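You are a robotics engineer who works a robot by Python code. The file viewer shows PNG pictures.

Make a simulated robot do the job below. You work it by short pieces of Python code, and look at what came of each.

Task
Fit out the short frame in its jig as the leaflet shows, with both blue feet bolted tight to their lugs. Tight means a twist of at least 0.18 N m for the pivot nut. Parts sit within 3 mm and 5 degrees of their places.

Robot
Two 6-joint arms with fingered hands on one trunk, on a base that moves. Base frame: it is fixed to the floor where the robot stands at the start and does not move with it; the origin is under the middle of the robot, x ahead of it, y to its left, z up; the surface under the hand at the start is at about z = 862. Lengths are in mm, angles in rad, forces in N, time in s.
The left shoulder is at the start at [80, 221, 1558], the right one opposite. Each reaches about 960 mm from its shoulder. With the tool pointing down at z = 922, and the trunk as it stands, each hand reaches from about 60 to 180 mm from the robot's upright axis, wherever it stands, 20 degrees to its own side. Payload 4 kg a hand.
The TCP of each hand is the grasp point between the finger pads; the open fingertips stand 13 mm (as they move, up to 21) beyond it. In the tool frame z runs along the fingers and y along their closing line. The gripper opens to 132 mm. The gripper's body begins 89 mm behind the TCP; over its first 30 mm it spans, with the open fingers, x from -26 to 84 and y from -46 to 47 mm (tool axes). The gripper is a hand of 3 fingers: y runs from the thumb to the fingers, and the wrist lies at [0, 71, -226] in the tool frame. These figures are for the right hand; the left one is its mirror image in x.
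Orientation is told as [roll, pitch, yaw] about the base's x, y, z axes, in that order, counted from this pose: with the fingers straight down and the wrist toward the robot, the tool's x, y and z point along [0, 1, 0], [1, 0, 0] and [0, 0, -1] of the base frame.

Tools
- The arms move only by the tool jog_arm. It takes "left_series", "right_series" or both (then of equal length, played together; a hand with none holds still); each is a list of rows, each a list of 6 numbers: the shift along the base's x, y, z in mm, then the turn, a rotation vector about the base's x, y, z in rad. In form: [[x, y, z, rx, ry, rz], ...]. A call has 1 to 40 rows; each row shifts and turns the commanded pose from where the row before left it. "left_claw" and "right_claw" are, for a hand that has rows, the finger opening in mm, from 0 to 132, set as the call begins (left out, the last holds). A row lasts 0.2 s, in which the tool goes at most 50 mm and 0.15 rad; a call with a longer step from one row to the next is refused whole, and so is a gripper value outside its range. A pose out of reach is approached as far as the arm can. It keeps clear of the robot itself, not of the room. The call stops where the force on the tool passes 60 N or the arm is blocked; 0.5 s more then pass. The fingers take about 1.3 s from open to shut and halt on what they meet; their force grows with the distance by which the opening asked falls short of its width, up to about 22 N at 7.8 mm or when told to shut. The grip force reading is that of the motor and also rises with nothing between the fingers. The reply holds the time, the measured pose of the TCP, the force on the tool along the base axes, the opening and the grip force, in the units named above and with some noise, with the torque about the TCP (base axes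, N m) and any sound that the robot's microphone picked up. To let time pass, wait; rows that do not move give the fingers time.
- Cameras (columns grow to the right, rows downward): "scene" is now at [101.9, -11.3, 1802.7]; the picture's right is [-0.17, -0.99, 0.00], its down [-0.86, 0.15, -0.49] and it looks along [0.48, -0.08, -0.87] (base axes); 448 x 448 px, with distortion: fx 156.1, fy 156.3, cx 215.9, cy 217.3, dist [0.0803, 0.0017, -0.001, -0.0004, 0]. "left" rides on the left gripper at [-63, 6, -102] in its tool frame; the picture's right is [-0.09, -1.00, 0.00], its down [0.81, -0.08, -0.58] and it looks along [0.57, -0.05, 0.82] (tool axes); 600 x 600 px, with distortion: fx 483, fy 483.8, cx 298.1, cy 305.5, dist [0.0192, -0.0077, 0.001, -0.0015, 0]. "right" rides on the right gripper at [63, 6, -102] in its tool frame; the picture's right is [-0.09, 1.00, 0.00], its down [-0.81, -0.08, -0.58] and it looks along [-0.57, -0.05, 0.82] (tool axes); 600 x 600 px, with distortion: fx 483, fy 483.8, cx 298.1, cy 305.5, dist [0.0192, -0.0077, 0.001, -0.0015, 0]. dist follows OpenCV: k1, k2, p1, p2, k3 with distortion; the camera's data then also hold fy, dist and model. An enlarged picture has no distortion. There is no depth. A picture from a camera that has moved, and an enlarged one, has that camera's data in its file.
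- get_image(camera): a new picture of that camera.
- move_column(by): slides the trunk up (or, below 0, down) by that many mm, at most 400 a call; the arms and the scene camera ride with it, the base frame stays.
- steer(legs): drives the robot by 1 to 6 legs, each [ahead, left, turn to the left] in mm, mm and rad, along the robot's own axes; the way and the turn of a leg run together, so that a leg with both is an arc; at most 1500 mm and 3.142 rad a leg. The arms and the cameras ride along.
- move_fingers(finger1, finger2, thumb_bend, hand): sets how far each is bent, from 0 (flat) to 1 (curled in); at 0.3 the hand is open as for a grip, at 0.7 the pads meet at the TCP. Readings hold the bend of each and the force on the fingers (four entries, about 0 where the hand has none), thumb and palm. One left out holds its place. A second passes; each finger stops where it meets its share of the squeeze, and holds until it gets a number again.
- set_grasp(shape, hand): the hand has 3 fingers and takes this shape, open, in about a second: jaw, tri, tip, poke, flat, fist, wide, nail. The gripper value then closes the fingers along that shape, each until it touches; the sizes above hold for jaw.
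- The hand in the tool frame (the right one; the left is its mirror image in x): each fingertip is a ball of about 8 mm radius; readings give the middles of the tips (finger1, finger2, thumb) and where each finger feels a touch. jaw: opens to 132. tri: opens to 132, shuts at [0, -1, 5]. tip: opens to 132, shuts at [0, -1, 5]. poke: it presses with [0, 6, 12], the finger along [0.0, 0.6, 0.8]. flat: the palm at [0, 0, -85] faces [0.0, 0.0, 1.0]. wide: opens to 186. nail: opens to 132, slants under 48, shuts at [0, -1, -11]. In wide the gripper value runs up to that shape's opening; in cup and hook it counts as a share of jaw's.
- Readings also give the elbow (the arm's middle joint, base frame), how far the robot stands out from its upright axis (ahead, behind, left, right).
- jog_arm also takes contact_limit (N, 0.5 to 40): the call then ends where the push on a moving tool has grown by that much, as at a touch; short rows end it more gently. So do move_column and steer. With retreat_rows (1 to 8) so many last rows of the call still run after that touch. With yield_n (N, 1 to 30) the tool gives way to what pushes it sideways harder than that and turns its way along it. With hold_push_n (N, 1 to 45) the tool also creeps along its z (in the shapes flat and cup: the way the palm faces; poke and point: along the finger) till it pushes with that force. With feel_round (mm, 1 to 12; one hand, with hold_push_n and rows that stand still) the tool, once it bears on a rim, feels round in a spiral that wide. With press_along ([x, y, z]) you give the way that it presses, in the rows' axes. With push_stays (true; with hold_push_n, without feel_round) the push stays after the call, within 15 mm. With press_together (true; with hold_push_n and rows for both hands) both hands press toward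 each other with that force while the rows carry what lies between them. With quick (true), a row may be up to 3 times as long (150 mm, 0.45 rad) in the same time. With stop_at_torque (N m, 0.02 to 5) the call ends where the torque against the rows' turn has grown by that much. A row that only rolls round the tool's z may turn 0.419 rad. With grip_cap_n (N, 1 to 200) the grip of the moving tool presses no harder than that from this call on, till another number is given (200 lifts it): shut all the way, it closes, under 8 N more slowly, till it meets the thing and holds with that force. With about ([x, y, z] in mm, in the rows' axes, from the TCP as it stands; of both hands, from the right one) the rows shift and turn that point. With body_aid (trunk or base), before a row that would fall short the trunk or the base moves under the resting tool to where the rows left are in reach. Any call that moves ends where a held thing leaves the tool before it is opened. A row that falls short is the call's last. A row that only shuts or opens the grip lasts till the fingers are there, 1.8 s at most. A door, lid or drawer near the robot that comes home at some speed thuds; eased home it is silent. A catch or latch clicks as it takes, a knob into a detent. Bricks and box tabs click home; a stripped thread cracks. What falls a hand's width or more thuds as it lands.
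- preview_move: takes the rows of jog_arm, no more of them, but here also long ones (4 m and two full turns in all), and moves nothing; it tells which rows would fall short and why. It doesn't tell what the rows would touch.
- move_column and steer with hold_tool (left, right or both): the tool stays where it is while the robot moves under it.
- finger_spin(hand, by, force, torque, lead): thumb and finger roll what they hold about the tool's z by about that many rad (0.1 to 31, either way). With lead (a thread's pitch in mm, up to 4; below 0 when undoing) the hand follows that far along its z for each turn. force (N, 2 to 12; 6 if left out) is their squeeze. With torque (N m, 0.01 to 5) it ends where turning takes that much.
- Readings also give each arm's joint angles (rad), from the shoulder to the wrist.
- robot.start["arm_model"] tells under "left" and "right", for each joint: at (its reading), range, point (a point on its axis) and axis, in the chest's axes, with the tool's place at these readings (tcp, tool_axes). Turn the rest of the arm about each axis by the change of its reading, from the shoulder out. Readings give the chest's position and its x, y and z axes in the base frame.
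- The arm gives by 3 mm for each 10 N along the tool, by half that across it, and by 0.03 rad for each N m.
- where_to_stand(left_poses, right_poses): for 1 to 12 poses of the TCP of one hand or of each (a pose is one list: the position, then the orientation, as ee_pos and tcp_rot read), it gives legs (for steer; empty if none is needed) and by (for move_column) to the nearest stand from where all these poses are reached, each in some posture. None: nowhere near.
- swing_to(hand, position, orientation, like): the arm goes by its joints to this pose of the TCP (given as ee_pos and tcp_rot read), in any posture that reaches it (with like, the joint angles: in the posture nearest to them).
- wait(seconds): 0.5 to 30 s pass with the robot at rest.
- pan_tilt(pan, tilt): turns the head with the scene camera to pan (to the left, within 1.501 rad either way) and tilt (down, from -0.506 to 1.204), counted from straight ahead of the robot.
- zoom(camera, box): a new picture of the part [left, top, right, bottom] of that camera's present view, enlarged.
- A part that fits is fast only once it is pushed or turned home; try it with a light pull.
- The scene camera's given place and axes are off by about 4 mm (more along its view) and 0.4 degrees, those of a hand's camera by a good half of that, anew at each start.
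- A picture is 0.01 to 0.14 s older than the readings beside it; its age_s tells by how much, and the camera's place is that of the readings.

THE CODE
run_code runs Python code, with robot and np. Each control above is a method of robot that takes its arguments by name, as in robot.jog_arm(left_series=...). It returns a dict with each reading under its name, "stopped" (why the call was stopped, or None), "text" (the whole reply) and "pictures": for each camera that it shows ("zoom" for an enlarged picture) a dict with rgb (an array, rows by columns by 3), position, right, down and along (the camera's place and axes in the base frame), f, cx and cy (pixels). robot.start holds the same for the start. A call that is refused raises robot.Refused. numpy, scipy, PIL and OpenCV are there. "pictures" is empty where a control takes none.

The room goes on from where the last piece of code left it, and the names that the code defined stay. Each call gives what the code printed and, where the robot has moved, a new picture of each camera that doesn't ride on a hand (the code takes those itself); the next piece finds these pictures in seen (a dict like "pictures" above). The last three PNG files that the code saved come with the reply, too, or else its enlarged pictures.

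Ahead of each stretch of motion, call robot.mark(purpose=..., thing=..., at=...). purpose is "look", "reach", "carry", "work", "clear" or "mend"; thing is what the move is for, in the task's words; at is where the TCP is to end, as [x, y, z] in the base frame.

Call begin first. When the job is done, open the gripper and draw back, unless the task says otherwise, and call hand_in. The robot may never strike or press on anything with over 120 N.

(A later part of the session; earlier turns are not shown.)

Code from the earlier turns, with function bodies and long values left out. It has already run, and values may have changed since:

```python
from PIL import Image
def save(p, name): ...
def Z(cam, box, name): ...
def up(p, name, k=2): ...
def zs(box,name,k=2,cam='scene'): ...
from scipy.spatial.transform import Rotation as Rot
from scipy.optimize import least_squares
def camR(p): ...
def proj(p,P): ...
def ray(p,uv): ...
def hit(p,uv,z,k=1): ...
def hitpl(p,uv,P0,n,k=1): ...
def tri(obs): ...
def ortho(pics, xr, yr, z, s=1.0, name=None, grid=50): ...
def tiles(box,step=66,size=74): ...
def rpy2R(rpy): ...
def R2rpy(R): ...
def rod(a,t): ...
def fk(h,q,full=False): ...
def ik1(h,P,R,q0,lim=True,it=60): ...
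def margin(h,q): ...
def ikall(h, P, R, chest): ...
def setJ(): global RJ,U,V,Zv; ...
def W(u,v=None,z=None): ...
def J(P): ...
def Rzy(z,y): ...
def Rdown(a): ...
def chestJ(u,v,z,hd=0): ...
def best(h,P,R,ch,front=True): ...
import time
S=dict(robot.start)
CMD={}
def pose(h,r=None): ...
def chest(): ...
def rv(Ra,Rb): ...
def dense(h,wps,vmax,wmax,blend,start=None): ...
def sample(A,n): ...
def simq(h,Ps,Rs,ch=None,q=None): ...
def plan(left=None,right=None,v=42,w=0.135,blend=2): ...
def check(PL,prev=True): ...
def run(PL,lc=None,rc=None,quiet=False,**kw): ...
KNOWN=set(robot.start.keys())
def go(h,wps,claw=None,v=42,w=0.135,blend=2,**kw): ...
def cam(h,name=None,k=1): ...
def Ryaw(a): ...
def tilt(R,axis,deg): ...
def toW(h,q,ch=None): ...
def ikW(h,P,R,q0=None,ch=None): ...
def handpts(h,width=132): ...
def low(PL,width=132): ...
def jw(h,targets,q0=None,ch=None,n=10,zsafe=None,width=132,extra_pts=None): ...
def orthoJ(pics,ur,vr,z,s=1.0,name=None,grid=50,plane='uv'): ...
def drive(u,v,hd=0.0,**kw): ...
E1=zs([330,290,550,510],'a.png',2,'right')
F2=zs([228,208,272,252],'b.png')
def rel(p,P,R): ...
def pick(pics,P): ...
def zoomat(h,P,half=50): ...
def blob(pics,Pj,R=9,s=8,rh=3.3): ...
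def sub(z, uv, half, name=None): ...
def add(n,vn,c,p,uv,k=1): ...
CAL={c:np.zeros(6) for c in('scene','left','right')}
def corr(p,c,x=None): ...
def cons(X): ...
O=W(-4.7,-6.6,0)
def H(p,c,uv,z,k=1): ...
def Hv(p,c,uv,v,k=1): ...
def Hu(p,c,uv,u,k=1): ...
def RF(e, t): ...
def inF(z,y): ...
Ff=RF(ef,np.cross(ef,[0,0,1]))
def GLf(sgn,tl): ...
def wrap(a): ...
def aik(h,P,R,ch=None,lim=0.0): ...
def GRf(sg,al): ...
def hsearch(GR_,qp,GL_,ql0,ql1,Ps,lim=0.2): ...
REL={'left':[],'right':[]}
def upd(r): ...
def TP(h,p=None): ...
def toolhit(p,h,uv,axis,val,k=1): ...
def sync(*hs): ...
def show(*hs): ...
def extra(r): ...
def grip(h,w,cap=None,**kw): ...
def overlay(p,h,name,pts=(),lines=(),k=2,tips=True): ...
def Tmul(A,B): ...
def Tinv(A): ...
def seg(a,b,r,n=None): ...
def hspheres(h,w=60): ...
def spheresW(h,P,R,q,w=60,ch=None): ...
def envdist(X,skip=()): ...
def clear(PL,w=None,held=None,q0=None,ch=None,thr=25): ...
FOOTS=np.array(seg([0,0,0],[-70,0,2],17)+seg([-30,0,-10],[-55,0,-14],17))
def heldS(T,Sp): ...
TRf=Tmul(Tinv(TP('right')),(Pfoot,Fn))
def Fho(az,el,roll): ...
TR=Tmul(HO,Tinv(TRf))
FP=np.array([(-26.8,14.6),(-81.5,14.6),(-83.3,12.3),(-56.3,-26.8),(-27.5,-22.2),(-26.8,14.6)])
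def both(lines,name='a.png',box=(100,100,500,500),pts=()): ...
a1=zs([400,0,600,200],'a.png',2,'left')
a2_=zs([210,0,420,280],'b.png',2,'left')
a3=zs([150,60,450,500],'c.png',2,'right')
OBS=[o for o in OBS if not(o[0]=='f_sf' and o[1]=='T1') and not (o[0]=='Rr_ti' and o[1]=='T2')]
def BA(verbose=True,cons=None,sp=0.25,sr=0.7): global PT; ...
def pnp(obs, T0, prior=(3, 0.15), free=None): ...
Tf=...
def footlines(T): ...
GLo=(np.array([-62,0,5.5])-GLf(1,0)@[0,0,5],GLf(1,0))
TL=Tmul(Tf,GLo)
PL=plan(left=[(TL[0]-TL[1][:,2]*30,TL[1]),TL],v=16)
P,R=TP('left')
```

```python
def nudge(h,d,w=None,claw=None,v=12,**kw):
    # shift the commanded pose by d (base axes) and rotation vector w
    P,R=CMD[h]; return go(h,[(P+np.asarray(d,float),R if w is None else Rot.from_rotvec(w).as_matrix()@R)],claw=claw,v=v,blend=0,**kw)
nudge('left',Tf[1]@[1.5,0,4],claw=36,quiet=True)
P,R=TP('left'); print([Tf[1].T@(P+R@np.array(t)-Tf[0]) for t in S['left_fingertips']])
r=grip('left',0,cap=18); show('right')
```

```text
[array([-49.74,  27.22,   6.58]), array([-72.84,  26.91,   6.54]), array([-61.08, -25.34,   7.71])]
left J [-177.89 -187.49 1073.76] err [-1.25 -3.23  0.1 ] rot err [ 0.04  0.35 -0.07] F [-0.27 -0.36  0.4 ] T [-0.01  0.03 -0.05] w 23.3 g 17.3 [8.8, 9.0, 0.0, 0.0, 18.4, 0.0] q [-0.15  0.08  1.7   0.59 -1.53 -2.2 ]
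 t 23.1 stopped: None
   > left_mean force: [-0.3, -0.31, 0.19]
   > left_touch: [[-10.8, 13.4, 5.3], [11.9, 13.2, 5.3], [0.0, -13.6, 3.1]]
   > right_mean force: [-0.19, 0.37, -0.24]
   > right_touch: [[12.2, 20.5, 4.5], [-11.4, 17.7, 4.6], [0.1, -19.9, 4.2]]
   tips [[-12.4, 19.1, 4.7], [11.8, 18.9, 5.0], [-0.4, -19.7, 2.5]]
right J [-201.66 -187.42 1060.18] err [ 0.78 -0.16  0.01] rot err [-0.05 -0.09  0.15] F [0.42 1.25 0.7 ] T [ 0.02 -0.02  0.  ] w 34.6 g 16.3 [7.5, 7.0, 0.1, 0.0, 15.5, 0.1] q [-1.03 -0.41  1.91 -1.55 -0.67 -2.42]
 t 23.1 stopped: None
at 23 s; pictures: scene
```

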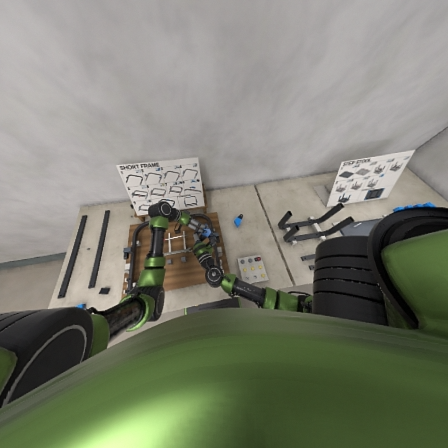

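```python
TLf=Tmul(Tinv(TP('left')),Tf)
robot.mark(purpose='clear',thing='blue foot',at=(CMD['right'][0]-CMD['right'][1][:,2]*55).tolist())
grip('right',52)
r=go('right',[(CMD['right'][0]-CMD['right'][1][:,2]*55,None)],v=20)
Hh=both(footlines(Tmul(TP('left'),TLf)),box=(50,0,550,500))
FR=(W(-210.8,-254,936.5),RJ)
TLp=Tmul(FR,Tinv(TLf)); TLpre=(TLp[0]+[0,0,38],TLp[1])
Pff=W(-33.8,-448.8,862.5); Rg2=Ff@GRf(-1,0); Pg2=Pff+Ff@[-40,2,-5]-Rg2@[0,0,5]
PL=plan(left=jw('left',[TLpre+([-.72,-.05,1.69,.55,-1.2,2.2],)],width=30,extra_pts=heldS(TLf,FOOTS)[:,:3],n=16,zsafe=990),
        right=jw('right',[(Pg2+[0,0,55],Rg2,[-.04,.56,.61,-.5,-1.66,-.77])],width=60,zsafe=990))
check(PL,False); clear(PL,{'right':62},{'left':heldS(TLf,FOOTS)})
for h in PL: print([J(p).round().astype(int).tolist() for p in PL[h][1][::4]])
```

```text
right J [-201.65 -187.81 1059.82] err [ 0.79 -0.55 -0.36] rot err [-0.09 -0.05  0.08] F [-0.67 -0.9   0.5 ] T [-0.01 -0.01  0.  ] w 51.7 g 0.0 [0.0, 0.1, 0.0, 0.0, 0.0, 0.1] q [-1.02 -0.41  1.91 -1.55 -0.67 -2.42]
 t 24.3 stopped: None
   > left_mean force: [0.29, -0.34, 0.08]
   > left_touch: [[-10.8, 13.3, 4.4], [12.1, 12.6, 4.9], [0.1, -13.9, 4.5]]
   > right_mean force: [-0.2, 0.49, 0.25]
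   tips [[12.9, 34.4, 4.8], [-12.2, 33.7, 4.6], [0.4, -35.6, 4.7]]
right J [-248.14 -176.22 1085.36] err [ 1.54 -0.77 -0.4 ] rot err [-0.02 -0.01  0.1 ] F [ 0.3  -0.05 -0.1 ] T [-0.   -0.02  0.02] w 51.9 g 0.1 [0.0, 0.0, 0.0, 0.1, 0.0, 0.0] q [-1.24 -0.45  2.   -1.49 -0.89 -2.49]
 t 25.8 stopped: None
   > left_touch: [[-10.8, 12.6, 4.8], [11.8, 13.6, 4.4], [0.4, -13.2, 3.8]]
left 33 rows; end q [-0.72 -0.05  1.81  0.52 -1.29  2.28] min margin 0.48@0 max err 0.000 dq 0.15
right 33 rows; end q [-0.04  0.45  0.97 -0.53 -1.88 -0.89] min margin 0.12@32 max err 0.000 dq 0.05
left near: {'legR': (24, 33), 'boxR': (0, 28), 'lugR': (4, 30)}
right near: {}
arm-arm min -87 at row 17 of 33
[[-177, -184, 1074], [-164, -224, 1092], [-136, -258, 1101], [-110, -271, 1096], [-98, -269, 1076], [-108, -258, 1048], [-144, -246, 1018], [-200, -244, 997], [-267, -252, 987]]
[[-250, -175, 1086], [-221, -168, 1081], [-177, -167, 1063], [-133, -179, 1039], [-86, -201, 1023], [-40, -235, 1017], [-13, -289, 1000], [-26, -358, 959], [-59, -416, 926]]
at 26 s; pictures: scene, a.png
```

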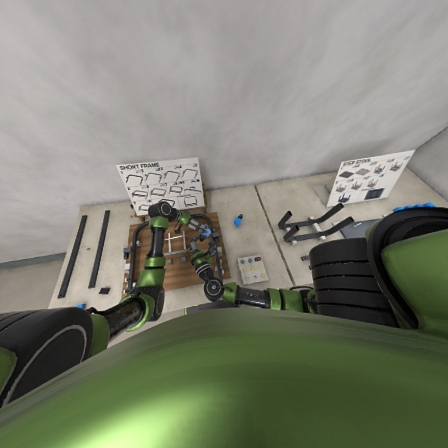

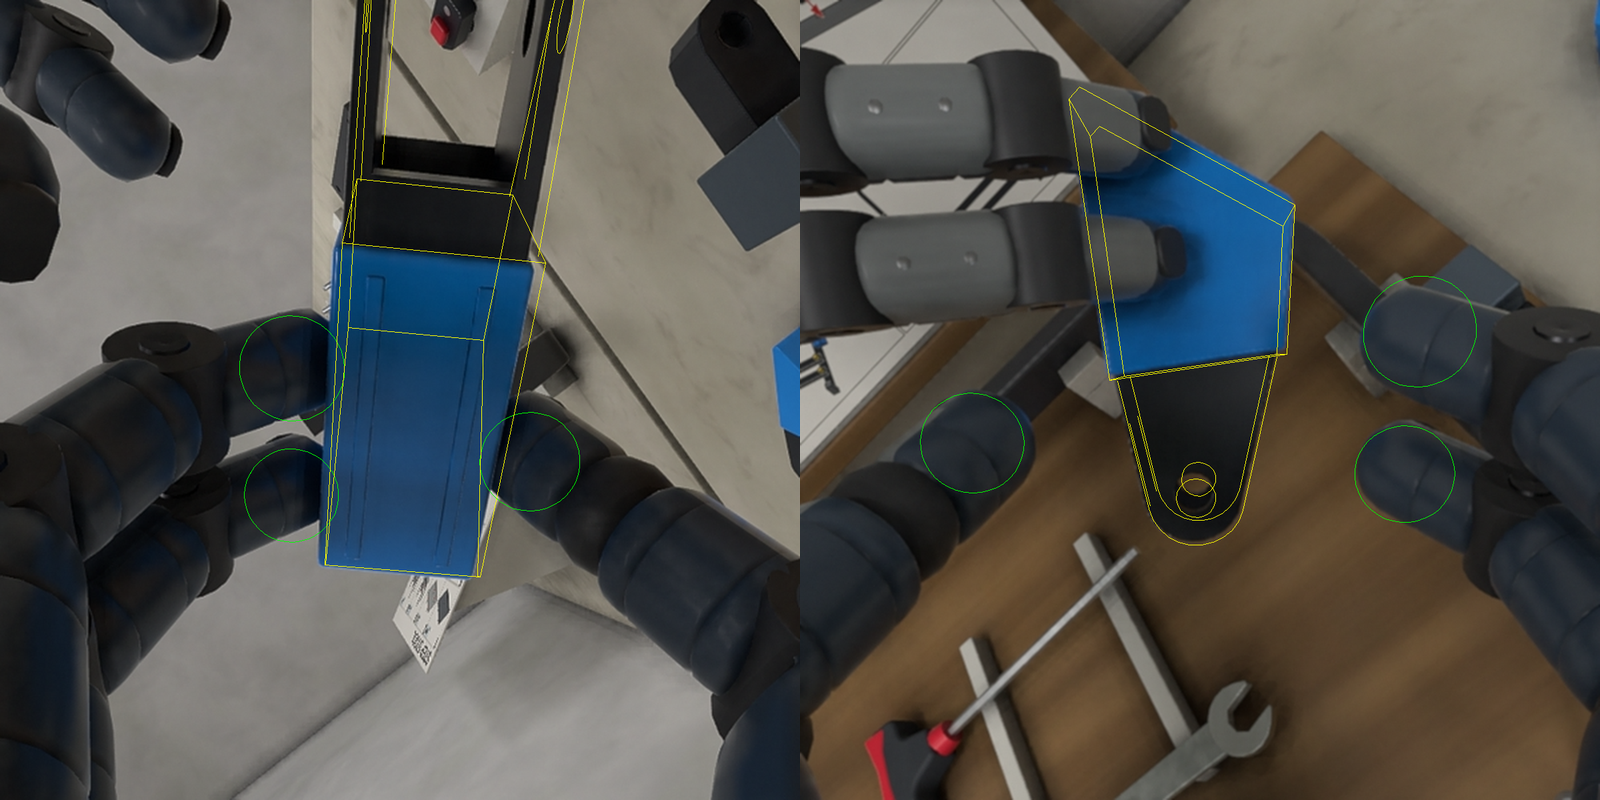

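```python
def hold(h,n): return [(CMD[h][0],CMD[h][1])]
def pad(PLh,n0,n1=0):
    rows,Ps,Rs=PLh; z=[0.]*6
    return ([z]*n0+rows+[z]*n1,np.concatenate([np.repeat(Ps[:1],n0,0),Ps,np.repeat(Ps[-1:],n1,0)]),np.concatenate([np.repeat(Rs[:1],n0,0),Rs,np.repeat(Rs[-1:],n1,0)]))
def merge(A,B,da=0,db=0):
    (ha,a),=A.items(); (hb,b),=B.items(); n=max(len(a[0])+da,len(b[0])+db)
    return {ha:pad(a,da,n-da-len(a[0])),hb:pad(b,db,n-db-len(b[0]))}
up2=(TLpre[0]+[0,0,30],TLpre[1])
A=plan(left=jw('left',[up2+([-.72,-.05,1.69,.55,-1.2,2.2],)],width=30,extra_pts=heldS(TLf,FOOTS)[:,:3],n=16,zsafe=1000)+[(TLp[0]+[0,0,32],TLp[1])])
B=plan(right=[(W(-270,-300,1070),tilt(CMD['right'][1],Zv,0))][:0]+jw('right',[(W(-215,-435,985),Rdown(150),[.1,-.33,2.1,-.3,-1.1,-2.7])],width=60,zsafe=990))
PL=merge(A,B,da=3)
check(PL); clear(PL,{'right':62},{'left':heldS(TLf,FOOTS)})
```

```text
left 37 rows; end q [-0.72 -0.05  1.8   0.52 -1.28  2.27] min margin 0.48@0 max err 0.000 dq 0.15
right 37 rows; end q [ 0.05 -0.3   2.04 -0.33 -1.12 -2.63] min margin 0.38@14 max err 0.000 dq 0.11
every row is in reach
left fingertips at the last pose, as now bent (base frame): [[668.0, -400.0, 975.0], [644.0, -405.0, 975.0], [663.0, -441.0, 977.0]]
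right fingertips at the last pose, as now bent (base frame): [[713.0, -588.0, 980.0], [721.0, -565.0, 980.0], [782.0, -600.0, 981.0]]
left near: {'legR': (19, 37), 'boxR': (9, 37), 'lugR': (4, 37)}
right near: {}
arm-arm min -10 at row 4 of 37
at 26 s; pictures: scene
```

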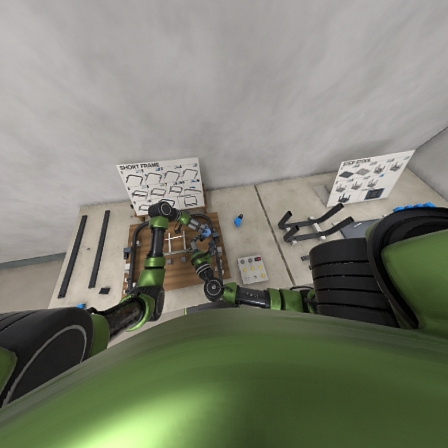

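```python
Rr0=CMD['right'][1]; Rr1=Rdown(150)
def slerp(Ra,Rb,s): return Rot.from_rotvec(rv(Ra,Rb)*s).as_matrix()@Ra
B=plan(right=[(W(-270,-290,1060),slerp(Rr0,Rr1,0.35)),(W(-215,-435,985),Rr1)])
PL=merge(A,B,da=2)
check(PL,False); clear(PL,{'right':62},{'left':heldS(TLf,FOOTS)})
```

```text
left 36 rows; end q [-0.72 -0.05  1.8   0.52 -1.28  2.27] min margin 0.48@0 max err 0.000 dq 0.15
right 36 rows; end q [ 0.05 -0.3   2.04 -0.33 -1.12 -2.63] min margin 0.37@7 max err 0.000 dq 0.14
left near: {'legR': (19, 36), 'boxR': (9, 36), 'lugR': (4, 36)}
right near: {}
arm-arm min 12 at row 2 of 36
at 26 s; pictures: none, as the robot has not moved
```

```python
robot.mark(purpose='carry',thing='blue foot',at=TLp[0].tolist())
r=run(PL,rc=62); time.sleep(0.4)
def boxl(u,v,z):
    c=np.array([[a,b,d] for a in u for b in v for d in z],float); E=[(0,1),(2,3),(4,5),(6,7),(0,2),(1,3),(4,6),(5,7),(0,4),(1,5),(2,6),(3,7)]
    return [W(c[[i,j]]) for i,j in E]
def luglines(s):
    L=boxl((-187,-164),(s*225.2,s*261.3),(921,956.8))
    for v in(246.3,261.8):
        L.append(W(np.array([[-187,s*v,946.3]]+[[-210.7-10*np.sin(a),s*v,936.3+10*np.cos(a)] for a in np.linspace(0,np.pi,9)]+[[-187,s*v,926.3]])))
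        L.append(W(np.array([[-210.7-4.3*np.sin(a),s*v,936.3+4.3*np.cos(a)] for a in np.linspace(0,6.29,20)])))
    for v in(242,266): L.append(W(np.array([[-238.5,s*v,913.6],[-267.5,s*v,908.3],[-281.2,s*v,925.8]])))
    return L
Hh=both(footlines(Tmul(TP('left'),TLf))+luglines(-1),box=(0,0,600,600))
```

```text
left J [-273.92 -255.63  978.65] err [-1.49 -2.72 -1.26] rot err [ 0.09  0.1  -0.1 ] F [ 0.4   0.54 -0.8 ] T [-0.01  0.03  0.01] w 22.9 g 18.3 [8.2, 8.2, 0.1, 0.0, 16.3, 0.0] q [-0.74 -0.06  1.81  0.51 -1.28  2.29]
right J [-214.43 -435.65  984.64] err [ 0.57 -0.65 -0.36] rot err [ 0.01 -0.13  0.13] F [-0.28  0.15  0.4 ] T [-0.03  0.02 -0.03] w 61.4 g 0.1 [0.1, 0.1, 0.0, 0.0, 0.1, 0.0] q [ 0.06 -0.3   2.05 -0.32 -1.12 -2.63]
 t 33.5 stopped: None
   > left_touch: [[-11.4, 13.0, 4.5], [11.7, 13.1, 5.2], [-0.9, -13.8, 3.8]]
at 33 s; pictures: scene, a.png
```

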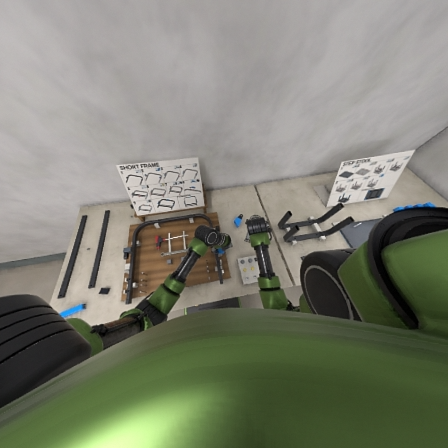

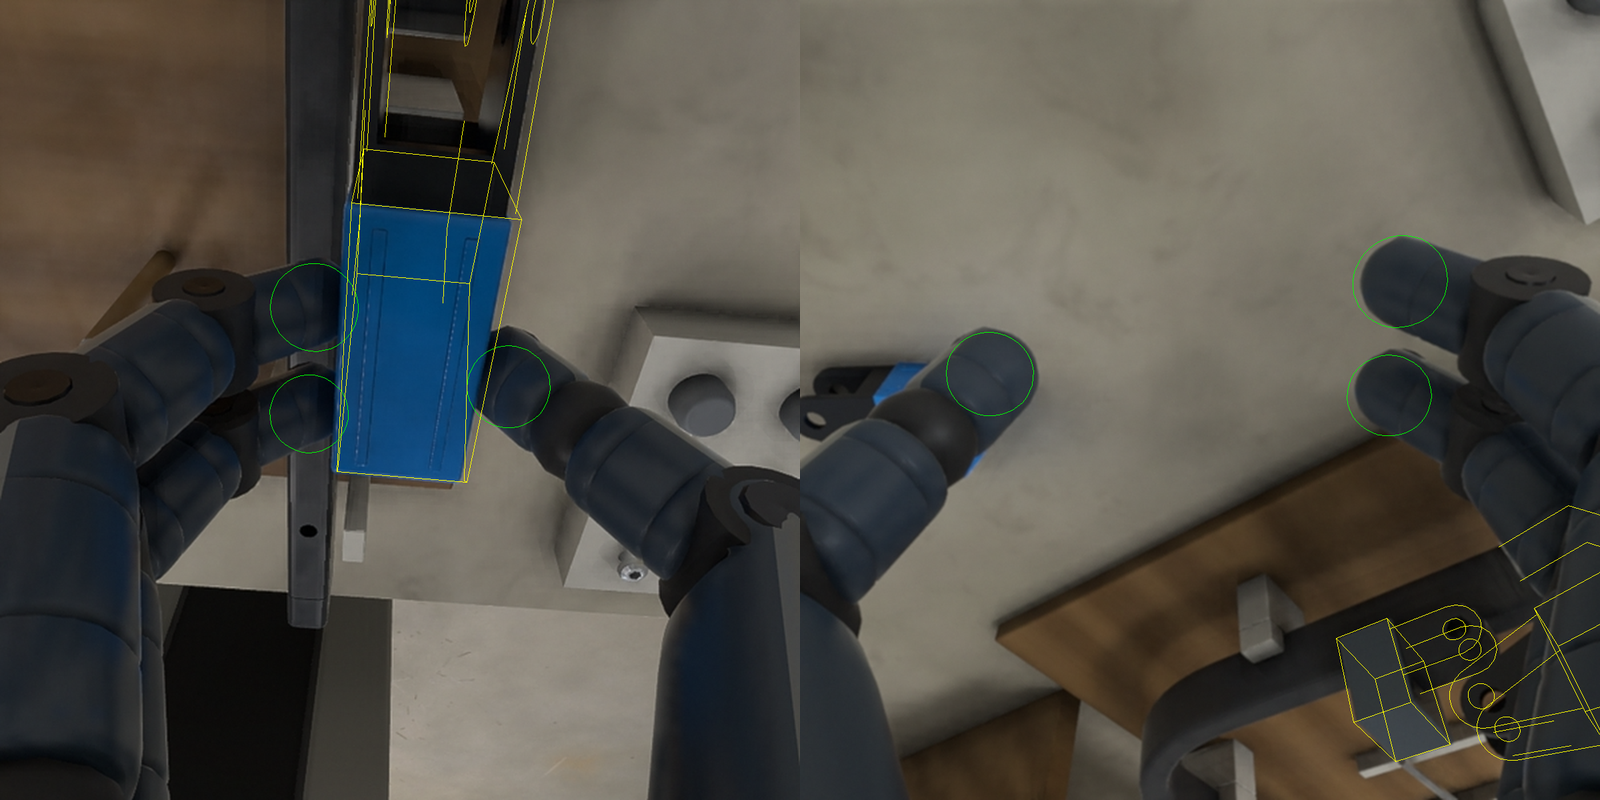

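```python
b1=zs([230,0,430,200],'a.png',2,'left')
b2=zs([400,420,580,600],'b.png',2,'right')
b3=zs([200,280,400,480],'c.png',2,'left')
```

```text
at 33 s; pictures: a.png, b.png, c.png
```

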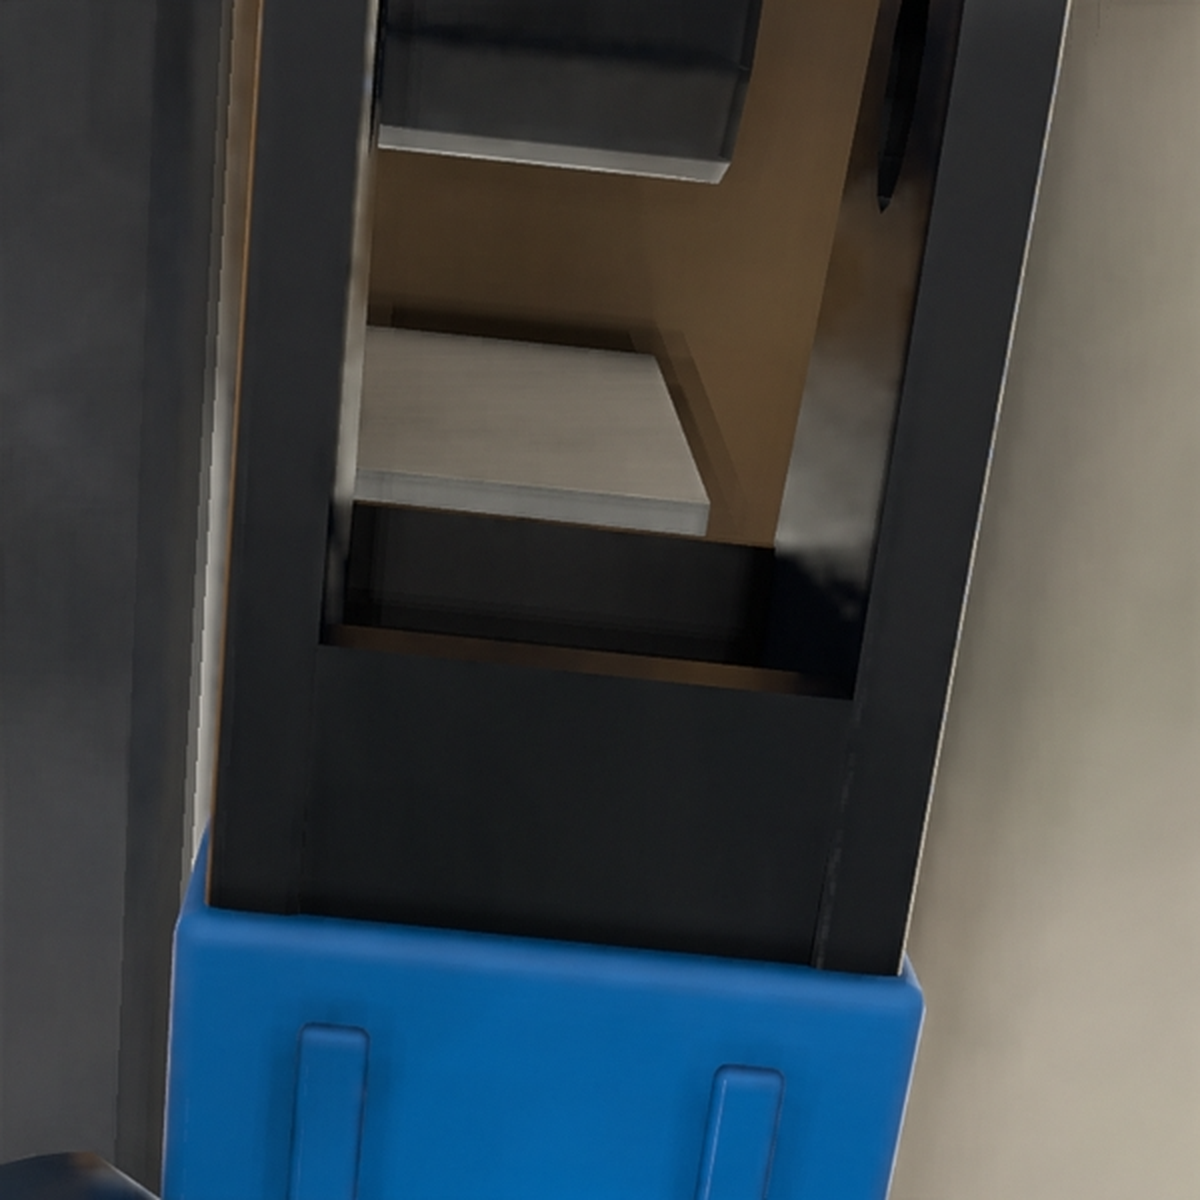

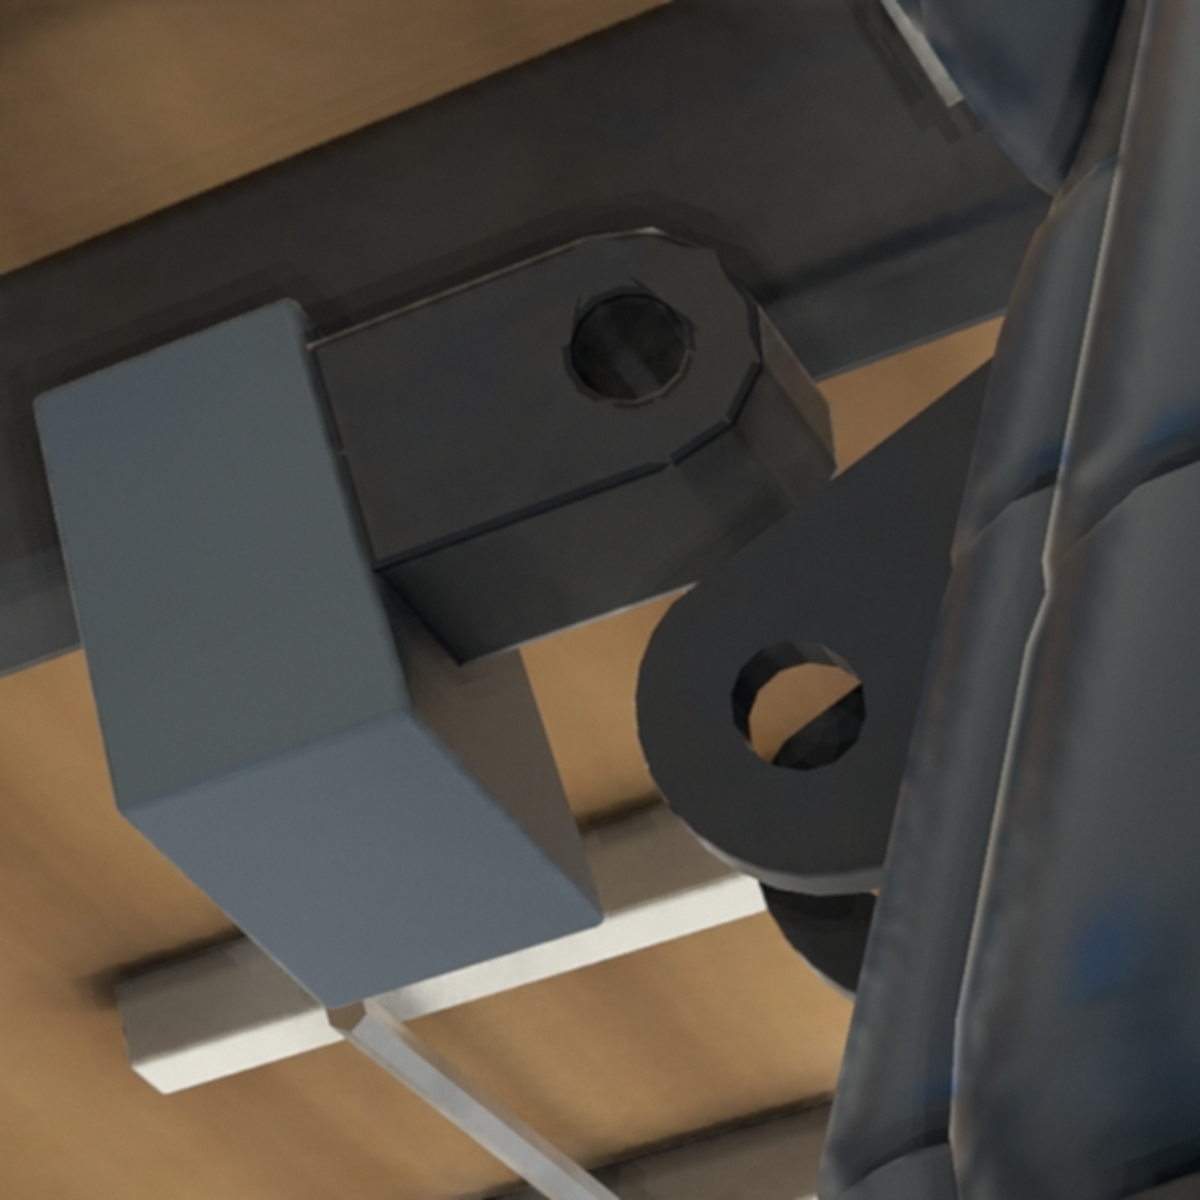

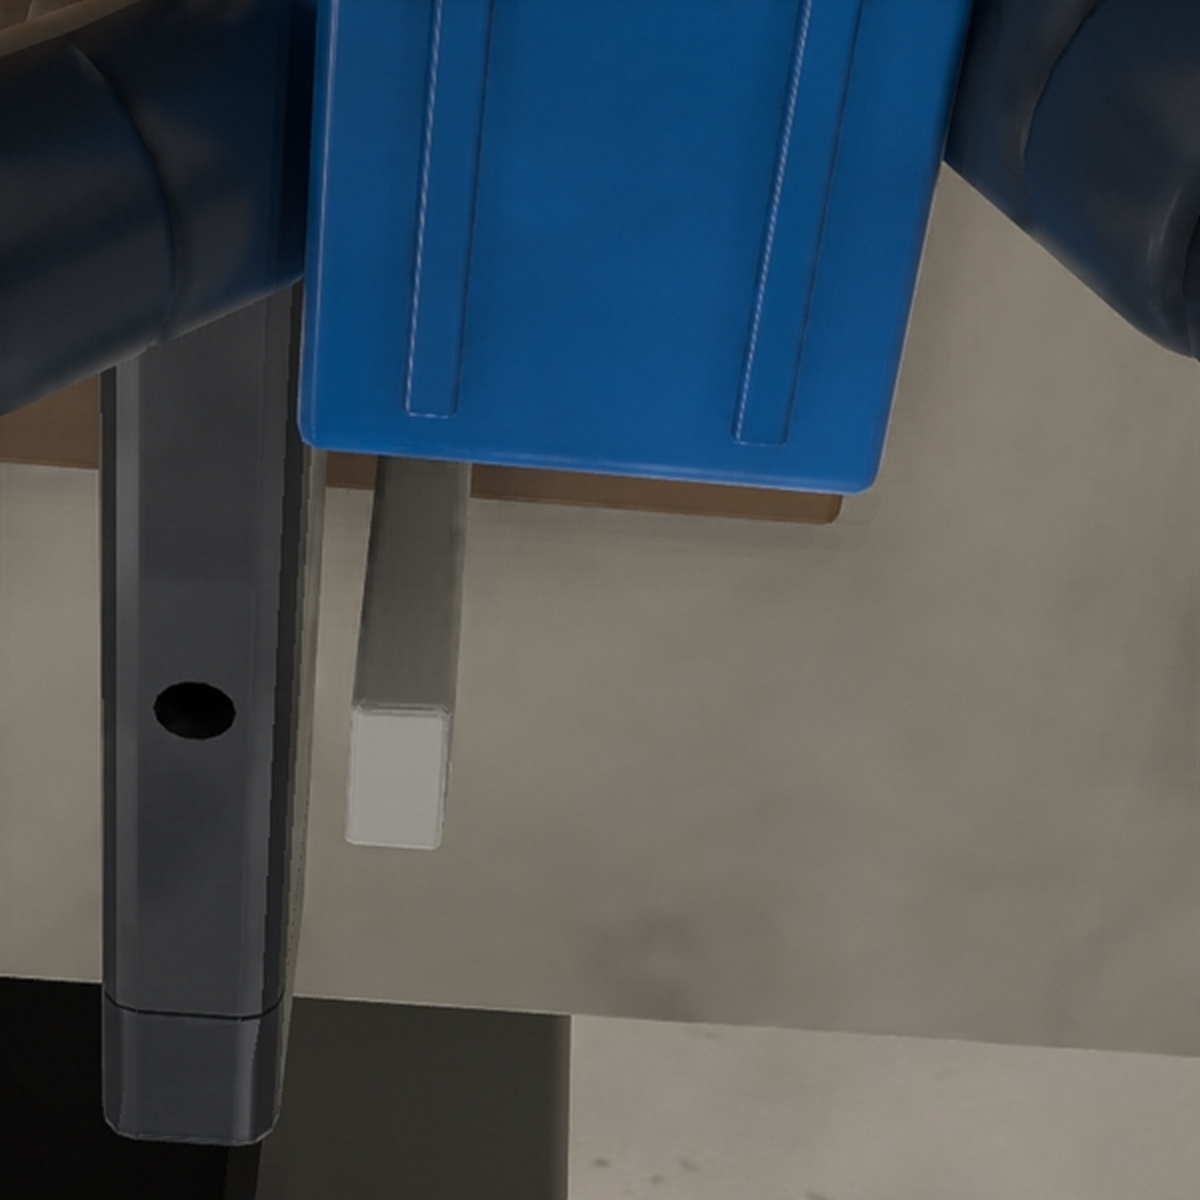

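```python
for n,uv in[('Rb_fo',(120,808)),('Rb_no',(411,712)),('Rb_ni',(604,920)),('Rb_fi',(330,1007)),('Rl_ro',(375,571)),('Rl_ri',(461,665)),('Rl_ho',(630,347))]: add(n,'R5','right',b2,uv,2)
add('Rl_ho','P1','right',E1,(444,722),2); add('RN','L3','left',b3,(194,710),2); add('Rr_fo','L3','left',b1,(711,502),2)
BA(False,cons); print({k:PT[k] for k in('Rl_ho','Rl_ro','Rl_ri','Rr_fo','Rr_Vo','RN','Rb_no','Rb_ni')})
Tf=pnp([(b1,'left',(175,913),(-26.6,13.3,14.5)),(b1,'left',(926,985),(-26.6,-13.3,14.5)),(b1,'left',(318,645),(-17.2,9,12.3)),(b1,'left',(854,699),(-17.2,-9,12.3)),
  (b3,'left',(297,446),(-83,13.3,13.5)),(b3,'left',(877,495),(-83,-13.3,13.5)),(b2,'right',(798,705),(0,-12.5,0))],Tmul(TP('left'),TLf))
print('foot',J(Tf[0]),Rot.from_matrix(RJ.T@Tf[1]).as_rotvec()*57.3)
print('lug outer edge by left cam',H(b1,'left',(749,70),945,2),H(b1,'left',(730,162),941.3,2),H(b1,'left',(378,127),941.3,2))
```

```text
scene [ 1.04 -2.63  1.2  -3.93  8.64 -2.11] sd [1.43 1.77 1.1  1.81 1.49 1.07]
left [-1.87 -0.39 -3.34  4.41 -6.47 -0.68] sd [0.62 0.66 0.61 2.18 2.12 1.52]
right [-0.46  0.27  2.26 -0.96  3.34  1.91] sd [0.56 0.43 0.53 1.61 2.11 1.69]
rms 0.32 view shifts {'L2': 0.2, 'L3': 0.4, 'P1': 1.0, 'P2': 0.2, 'P3': 0.5, 'PL': 0.3, 'R4': 0.1, 'R5': 0.5, 'T1': 0.1, 'T2': 0.1, 'pr': 0.5}
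{'Rl_ho': array([-210.93, -262.45,  936.68]), 'Rl_ro': array([-187.53, -261.87,  946.  ]), 'Rl_ri': array([-187.52, -246.36,  945.87]), 'Rr_fo': array([-238.12, -265.82,  912.89]), 'Rr_Vo': array([-267.15, -265.68,  907.87]), 'RN': array([-377.5 , -231.09,  920.46]), 'Rb_no': array([-186.87, -261.51,  956.74]), 'Rb_ni': array([-186.8 , -225.37,  956.52])}
pnp res [0.38 0.47 0.18 0.28 0.28 0.33 0.67] shift [-1.55  1.19  0.9 ] rot [-0.83 -1.05  0.23] []
foot [-213.86 -255.63  968.02] [-0.74 -0.94  0.13]
lug outer edge by left cam [-215.62 -261.6   945.  ] [-219.22 -261.68  941.3 ] [-219.34 -246.69  941.3 ]
at 33 s; pictures: none, as the robot has not moved
```

```python
def cmd_for(h,Tobj_now,Tobj_goal):
    # commanded pose that takes an object held at Tobj_now to Tobj_goal
    D=Tmul(Tobj_goal,Tinv(Tobj_now)); Pm,Rm=TP(h); Pn,Rn=Tmul(D,(Pm,Rm)); Pc,Rc=CMD[h]
    return Pc+(Pn-Pm),Rn@Rm.T@Rc
TLf=Tmul(Tinv(TP('left')),Tf)
g1=cmd_for('left',Tf,(W(-211.2,-254.1,963),RJ)); g2=cmd_for('left',Tf,(W(-211.2,-254.1,934.0),RJ))
r=go('left',[g1,g2],v=4,blend=0,contact_limit=4); time.sleep(0.4)
Tn=Tmul(TP('left'),TLf); print('foot',J(Tn[0]))
I=Image.new('RGB',(1200,600))
b1=robot.zoom(camera='left',box=[230,0,430,200])['pictures']['zoom']; b2=robot.zoom(camera='right',box=[400,420,580,600])['pictures']['zoom']
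I.paste(Image.fromarray(b1['rgb']),(0,0)); I.paste(Image.fromarray(b2['rgb']),(600,0)); I.save('a.png')
```

```text
left J [-270.75 -252.25  946.91] err [-1.16 -0.85  0.03] rot err [ 0.12  0.13 -0.02] F [0.13 0.18 0.1 ] T [-0.01  0.02  0.03] w 22.9 g 17.7 [8.3, 8.3, 0.0, 0.0, 16.3, 0.1] q [-0.72 -0.04  1.7   0.53 -1.22  2.24]
 t 35.7 stopped: None
   > left_touch: [[-10.3, 12.9, 5.3], [12.4, 13.1, 4.9], [0.0, -14.9, 3.7]]
foot [-210.88 -252.14  935.26]
at 36 s; pictures: scene, a.png
```

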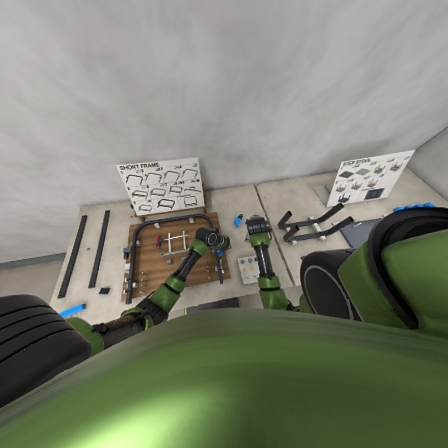

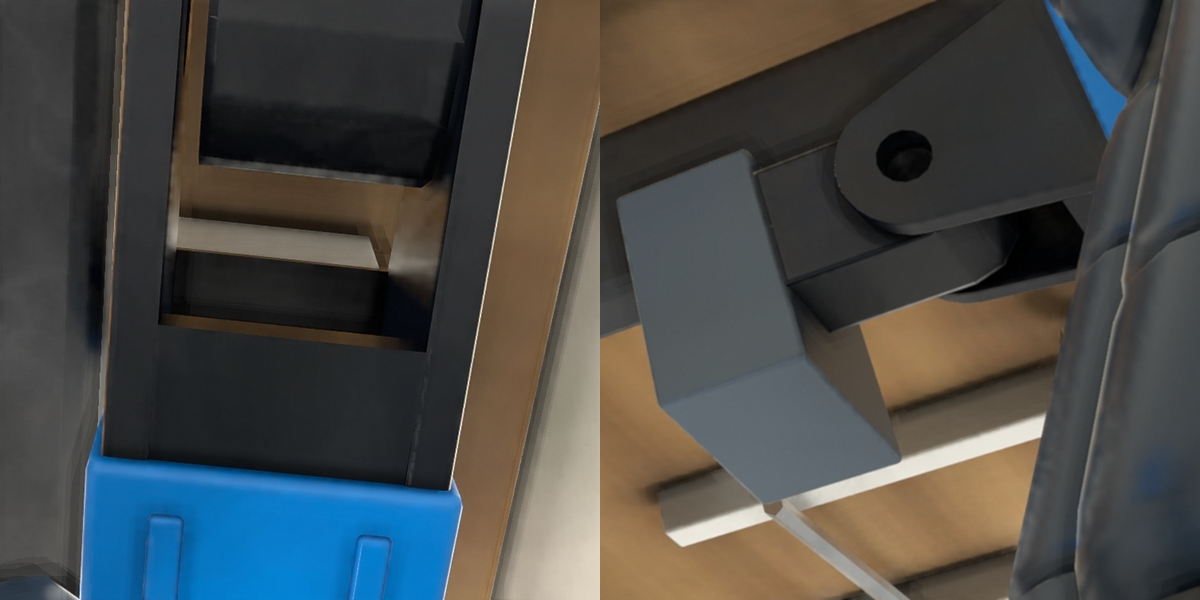

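```python
print('ear hole',Hv(b2,'right',(304,155),-265.4))
r=nudge('left',RJ@[0,-0.8,-2.0],v=1,contact_limit=3); time.sleep(0.4)
b2=zs([430,440,520,530],'a.png',1,'right')
```

```text
ear hole [-211.78 -265.4   935.39]
left J [-270.97 -254.67  945.22] err [-1.38 -2.48  0.34] rot err [-0.05  0.01  0.05] F [-0.13 -0.18  1.  ] T [-0.05 -0.03  0.04] w 22.9 g 18.0 [9.0, 8.1, 0.0, 0.0, 16.9, 0.1] q [-0.73 -0.04  1.7   0.53 -1.22  2.23]
 t 36.7 stopped: None
   > left_touch: [[-10.9, 13.2, 5.2], [12.4, 13.2, 5.0], [-0.1, -14.8, 3.7]]
at 37 s; pictures: scene, a.png
```

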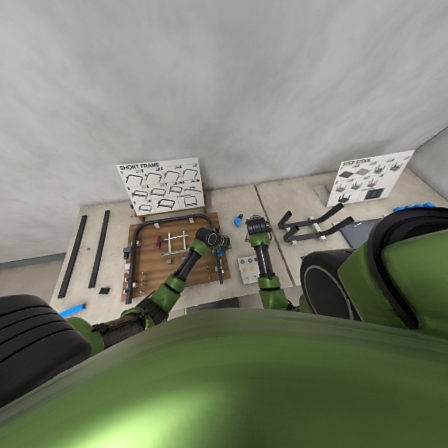

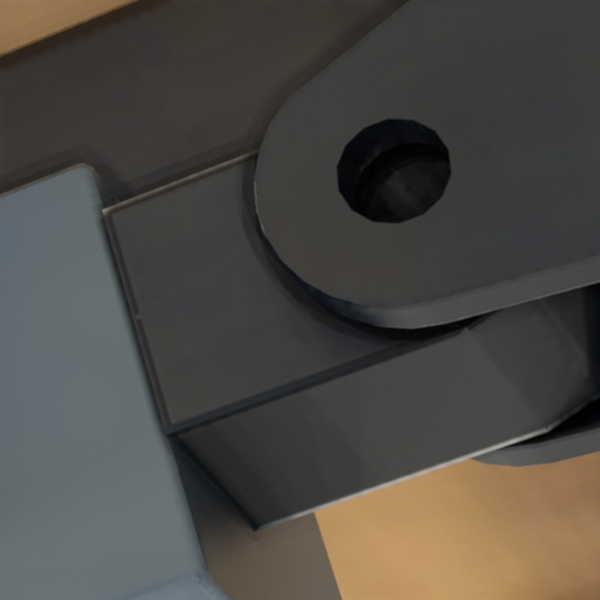

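```python
b1n=robot.zoom(camera='left',box=[230,0,430,200])['pictures']['zoom']
I=Image.new('RGB',(1200,600)); I.paste(Image.fromarray(b1['rgb']),(0,0)); I.paste(Image.fromarray(b1n['rgb']),(600,0)); I.save('a.png')
print(J(b1['position']),J(b1n['position']),J(b2['position']),J(Hh['right']['position']))
print('lug root',Hv(b2,'right',(168,434),-261.8),'ear hole',[Hv(b2,'right',(394,171),v) for v in(-265.5,-266.6)])
```

```text
[-205.09 -248.55 1047.5 ] [-205.64 -250.48 1045.8 ] [-252.32 -488.19 1087.4 ] [-251.91 -488.16 1087.3 ]
lug root [-188.22 -261.8   945.98] ear hole [array([-211.36, -265.5 ,  934.89]), array([-211.56, -266.6 ,  935.63])]
at 37 s; pictures: a.png
```

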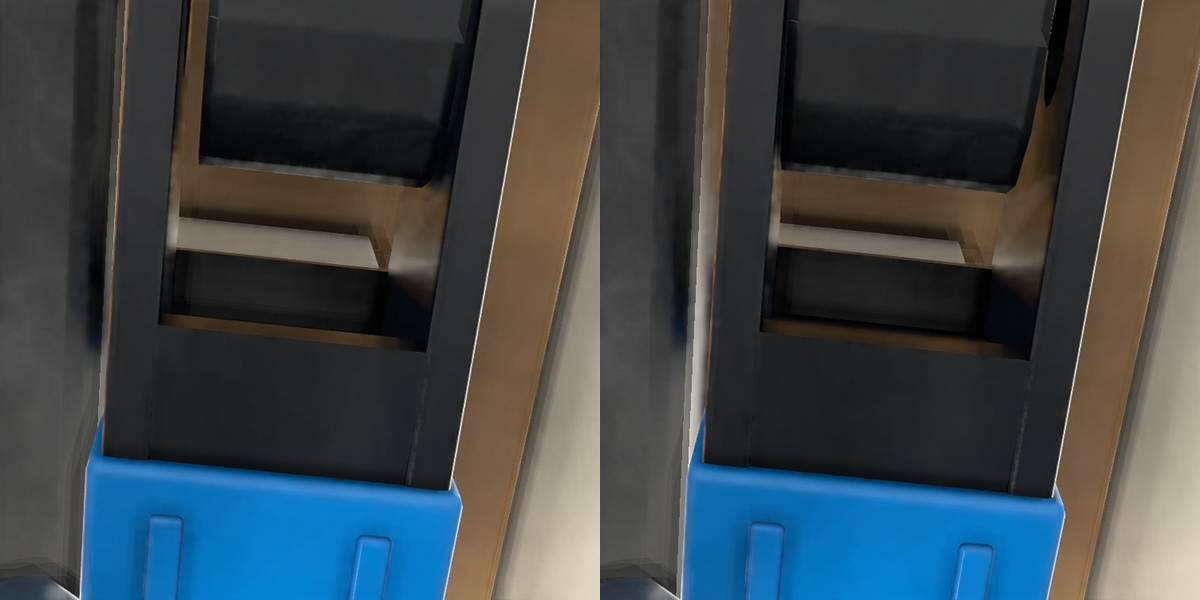

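```python
KV={'left':4.,'right':1.}
def meas(h):
    a=TP(h); b=pose(h); return (a[0]+b[0])/2, slerp(a[1],b[1],0.5)
def sync(*hs):
    for h in hs or ('left','right'): CMD[h]=meas(h); KV[h]=0.3
def refine(h,moved=0):
    # blend the measured pose into my record of the commanded one (free air only)
    KV[h]+=min(0.5,0.01+moved*0.004); g=KV[h]/(KV[h]+0.25); KV[h]*=1-g
    P,R=meas(h); Pc,Rc=CMD[h]; CMD[h]=(Pc+g*(P-Pc),slerp(Rc,R,g))
def run(PL,lc=None,rc=None,quiet=False,**kw):
    n=len(next(iter(PL.values()))[0]); r=None
    k=int(np.ceil(n/40)); cuts=np.linspace(0,n,k+1).round().astype(int)
    for a,b in zip(cuts[:-1],cuts[1:]):
        args={h+'_series':PL[h][0][a:b] for h in PL}
        if a==0:
            if lc is not None: args['left_claw']=lc
            if rc is not None: args['right_claw']=rc
        r=upd(robot.jog_arm(**args,**kw))
        if r['stopped'] or 'hold_push_n' in kw or 'yield_n' in kw: sync(*PL)
        else:
            for h in PL: CMD[h]=(PL[h][1][b],PL[h][2][b])
        if r['stopped']: break
    if not quiet: show(*PL); extra(r)
    if not r['stopped']:
        for h in PL:
            if np.linalg.norm(S[h+'_contact_force'])<2.2: refine(h,np.linalg.norm(PL[h][1][-1]-PL[h][1][0]))
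    return r
def extra(r):
    for line in r['text'].split('\n'):
        if line.split(':')[0] not in KNOWN and 'joints allow' not in line and '_touch' not in line: print('   >',line)
robot.mark(purpose='clear',thing='blue foot',at=(CMD['left'][0]+[0,0,55]).tolist())
grip('left',44); refine('left')
r=go('left',[(CMD['left'][0]+[0,0,55],None)],v=22); time.sleep(0.3)
b2=robot.zoom(camera='right',box=[430,440,520,530])['pictures']['zoom']
b1=zoomat('left',W(-245,-254,945),110)
I=Image.new('RGB',(1200,600)); I.paste(overlay(b1,'left',None,lines=footlines((W(-210.9,-254.1,936.4),RJ)),k=1,tips=False),(0,0)); I.paste(Image.fromarray(b2['rgb']),(600,0)); I.save('a.png')
```

```text
left J [-271.45 -253.8   944.67] err [-1.87 -1.61 -0.21] rot err [-0.02  0.08 -0.08] F [ 0.24 -0.35  0.2 ] T [ 0.    0.01 -0.04] w 43.4 g 0.0 [0.0, 0.0, 0.0, 0.1, 0.0, 0.1] q [-0.73 -0.04  1.69  0.53 -1.22  2.24]
 t 38.0 stopped: None
   > left_mean force: [0.72, 0.21, 0.67]
   > right_mean force: [0.26, -0.13, -0.07]
   tips [[-12.1, 28.6, 5.4], [11.6, 30.3, 5.2], [-0.4, -30.9, 3.1]]
left J [-269.4  -255.28 1000.6 ] err [ 1.8  -0.92  1.09] rot err [-0.03 -0.05  0.1 ] F [-0.21 -1.18  0.4 ] T [-0.01 -0.02  0.01] w 43.7 g 0.0 [0.0, 0.1, 0.0, 0.0, 0.0, 0.0] q [-0.73 -0.03  1.84  0.51 -1.35  2.32]
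 t 39.4 stopped: None
at 39 s; pictures: scene, a.png
```

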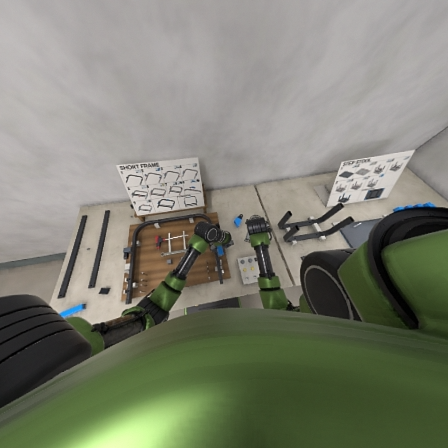

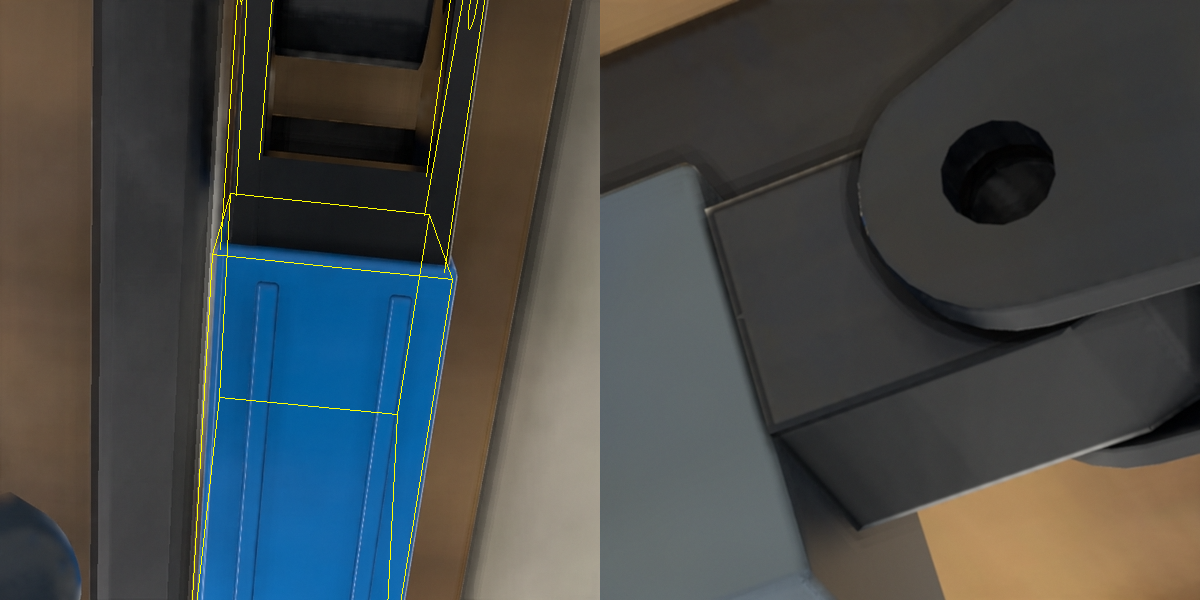

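```python
ffp=np.array([H(F2,'scene',uv,876,2) for uv in[(274,152),(280,232),(207,366),(134,246),(178,187)]]); print(ffp)
ef=ffp[1]-ffp[2]; ef[2]=0
# fit the known profile to the five points
mod=np.array([(0,0),(-26.6,14.5),(-82.5,13.2),(-56.7,-26.6),(-27.5,-22.2)])
def fit2(mod,pts,flip=-1):
    def f(x):
        e=np.array([np.cos(x[2]),np.sin(x[2])]); t=np.array([e[1],-e[0]])
        return (x[:2]+mod[:,:1]*e+mod[:,1:]*t-pts[:,:2]).ravel()
    s=least_squares(f,[*pts[0,:2],-0.7]); print('fit',s.x[:2],np.degrees(s.x[2]),np.abs(s.fun).max()); return s.x
x=fit2(mod,ffp); e_=[np.cos(x[2]),np.sin(x[2]),0]; Ff=RF(e_,np.cross(e_,[0,0,1])); Pff=W(x[0],x[1],862.8)
Rg2=Ff@GRf(-1,0); Pg2=Pff+Ff@[-41,2,-5]-Rg2@[0,0,5]
F2h=Fho(135,-75,0); HO2=(W(-190,-190,1070)-F2h@[-45,0,0],F2h)
GLo2=(np.array([-56,0,4.5])-GLf(-1,25)@[0,0,5],GLf(-1,25)); TL2=Tmul(HO2,GLo2); TL2pre=(TL2[0]-TL2[1][:,2]*65,TL2[1])
TR2=Tmul(HO2,Tmul(Tinv((Pff,Ff)),(Pg2,Rg2)))
print(aik('left',*TL2),aik('right',*TR2))
XL=spheresW('left',*TL2,None,24); XR=spheresW('right',*TR2,None,36)
print('at hand-over',(np.linalg.norm(XL[:,None,:3]-XR[None,:,:3],axis=2)-XL[:,None,3]-XR[None,:,3]).min())
A=plan(left=jw('left',[TL2pre+([-.27,-.18,1.93,1.02,-1.46,.76],)],width=46,zsafe=990))
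B=plan(right=jw('right',[(Pg2+[0,0,50],Rg2,[-.04,.56,.61,-.5,-1.66,-.77])],width=62,zsafe=975))
PL=merge(A,B); check(PL); clear(PL,{'right':62})
```

```text
[[ -34.1  -448.81  876.  ]
 [ -63.88 -443.03  876.  ]
 [-107.32 -407.3   876.  ]
 [ -60.61 -394.33  876.  ]
 [ -41.54 -413.93  876.  ]]
fit [ -34.1  -449.08] -38.9912092755068 1.5974556881602666
[array([-0.25, -0.25,  0.  ,  2.05, -2.12,  1.52, -2.34]), array([-0.25, -0.25,  0.  ,  2.05,  1.02, -1.52,  0.8 ])] [array([ 0.08, -0.29,  0.  ,  1.55,  1.74, -1.6 , -0.11])]
at hand-over 7.09528450215263
left 16 rows; end q [-0.14 -0.34  2.25  1.05 -1.65  0.84] min margin 0.31@10 max err 0.000 dq 0.17
right 16 rows; end q [-0.04  0.45  0.96 -0.53 -1.87 -0.89] min margin 0.14@15 max err 0.000 dq 0.13
every row is in reach
left fingertips at the last pose, as now bent (base frame): [[711.0, -293.0, 1133.0], [698.0, -284.0, 1114.0], [669.0, -338.0, 1124.0]]
right fingertips at the last pose, as now bent (base frame): [[904.0, -508.0, 915.0], [925.0, -519.0, 915.0], [877.0, -582.0, 916.0]]
left near: {}
right near: {}
arm-arm min 64 at row 0 of 16
at 39 s; pictures: scene
```

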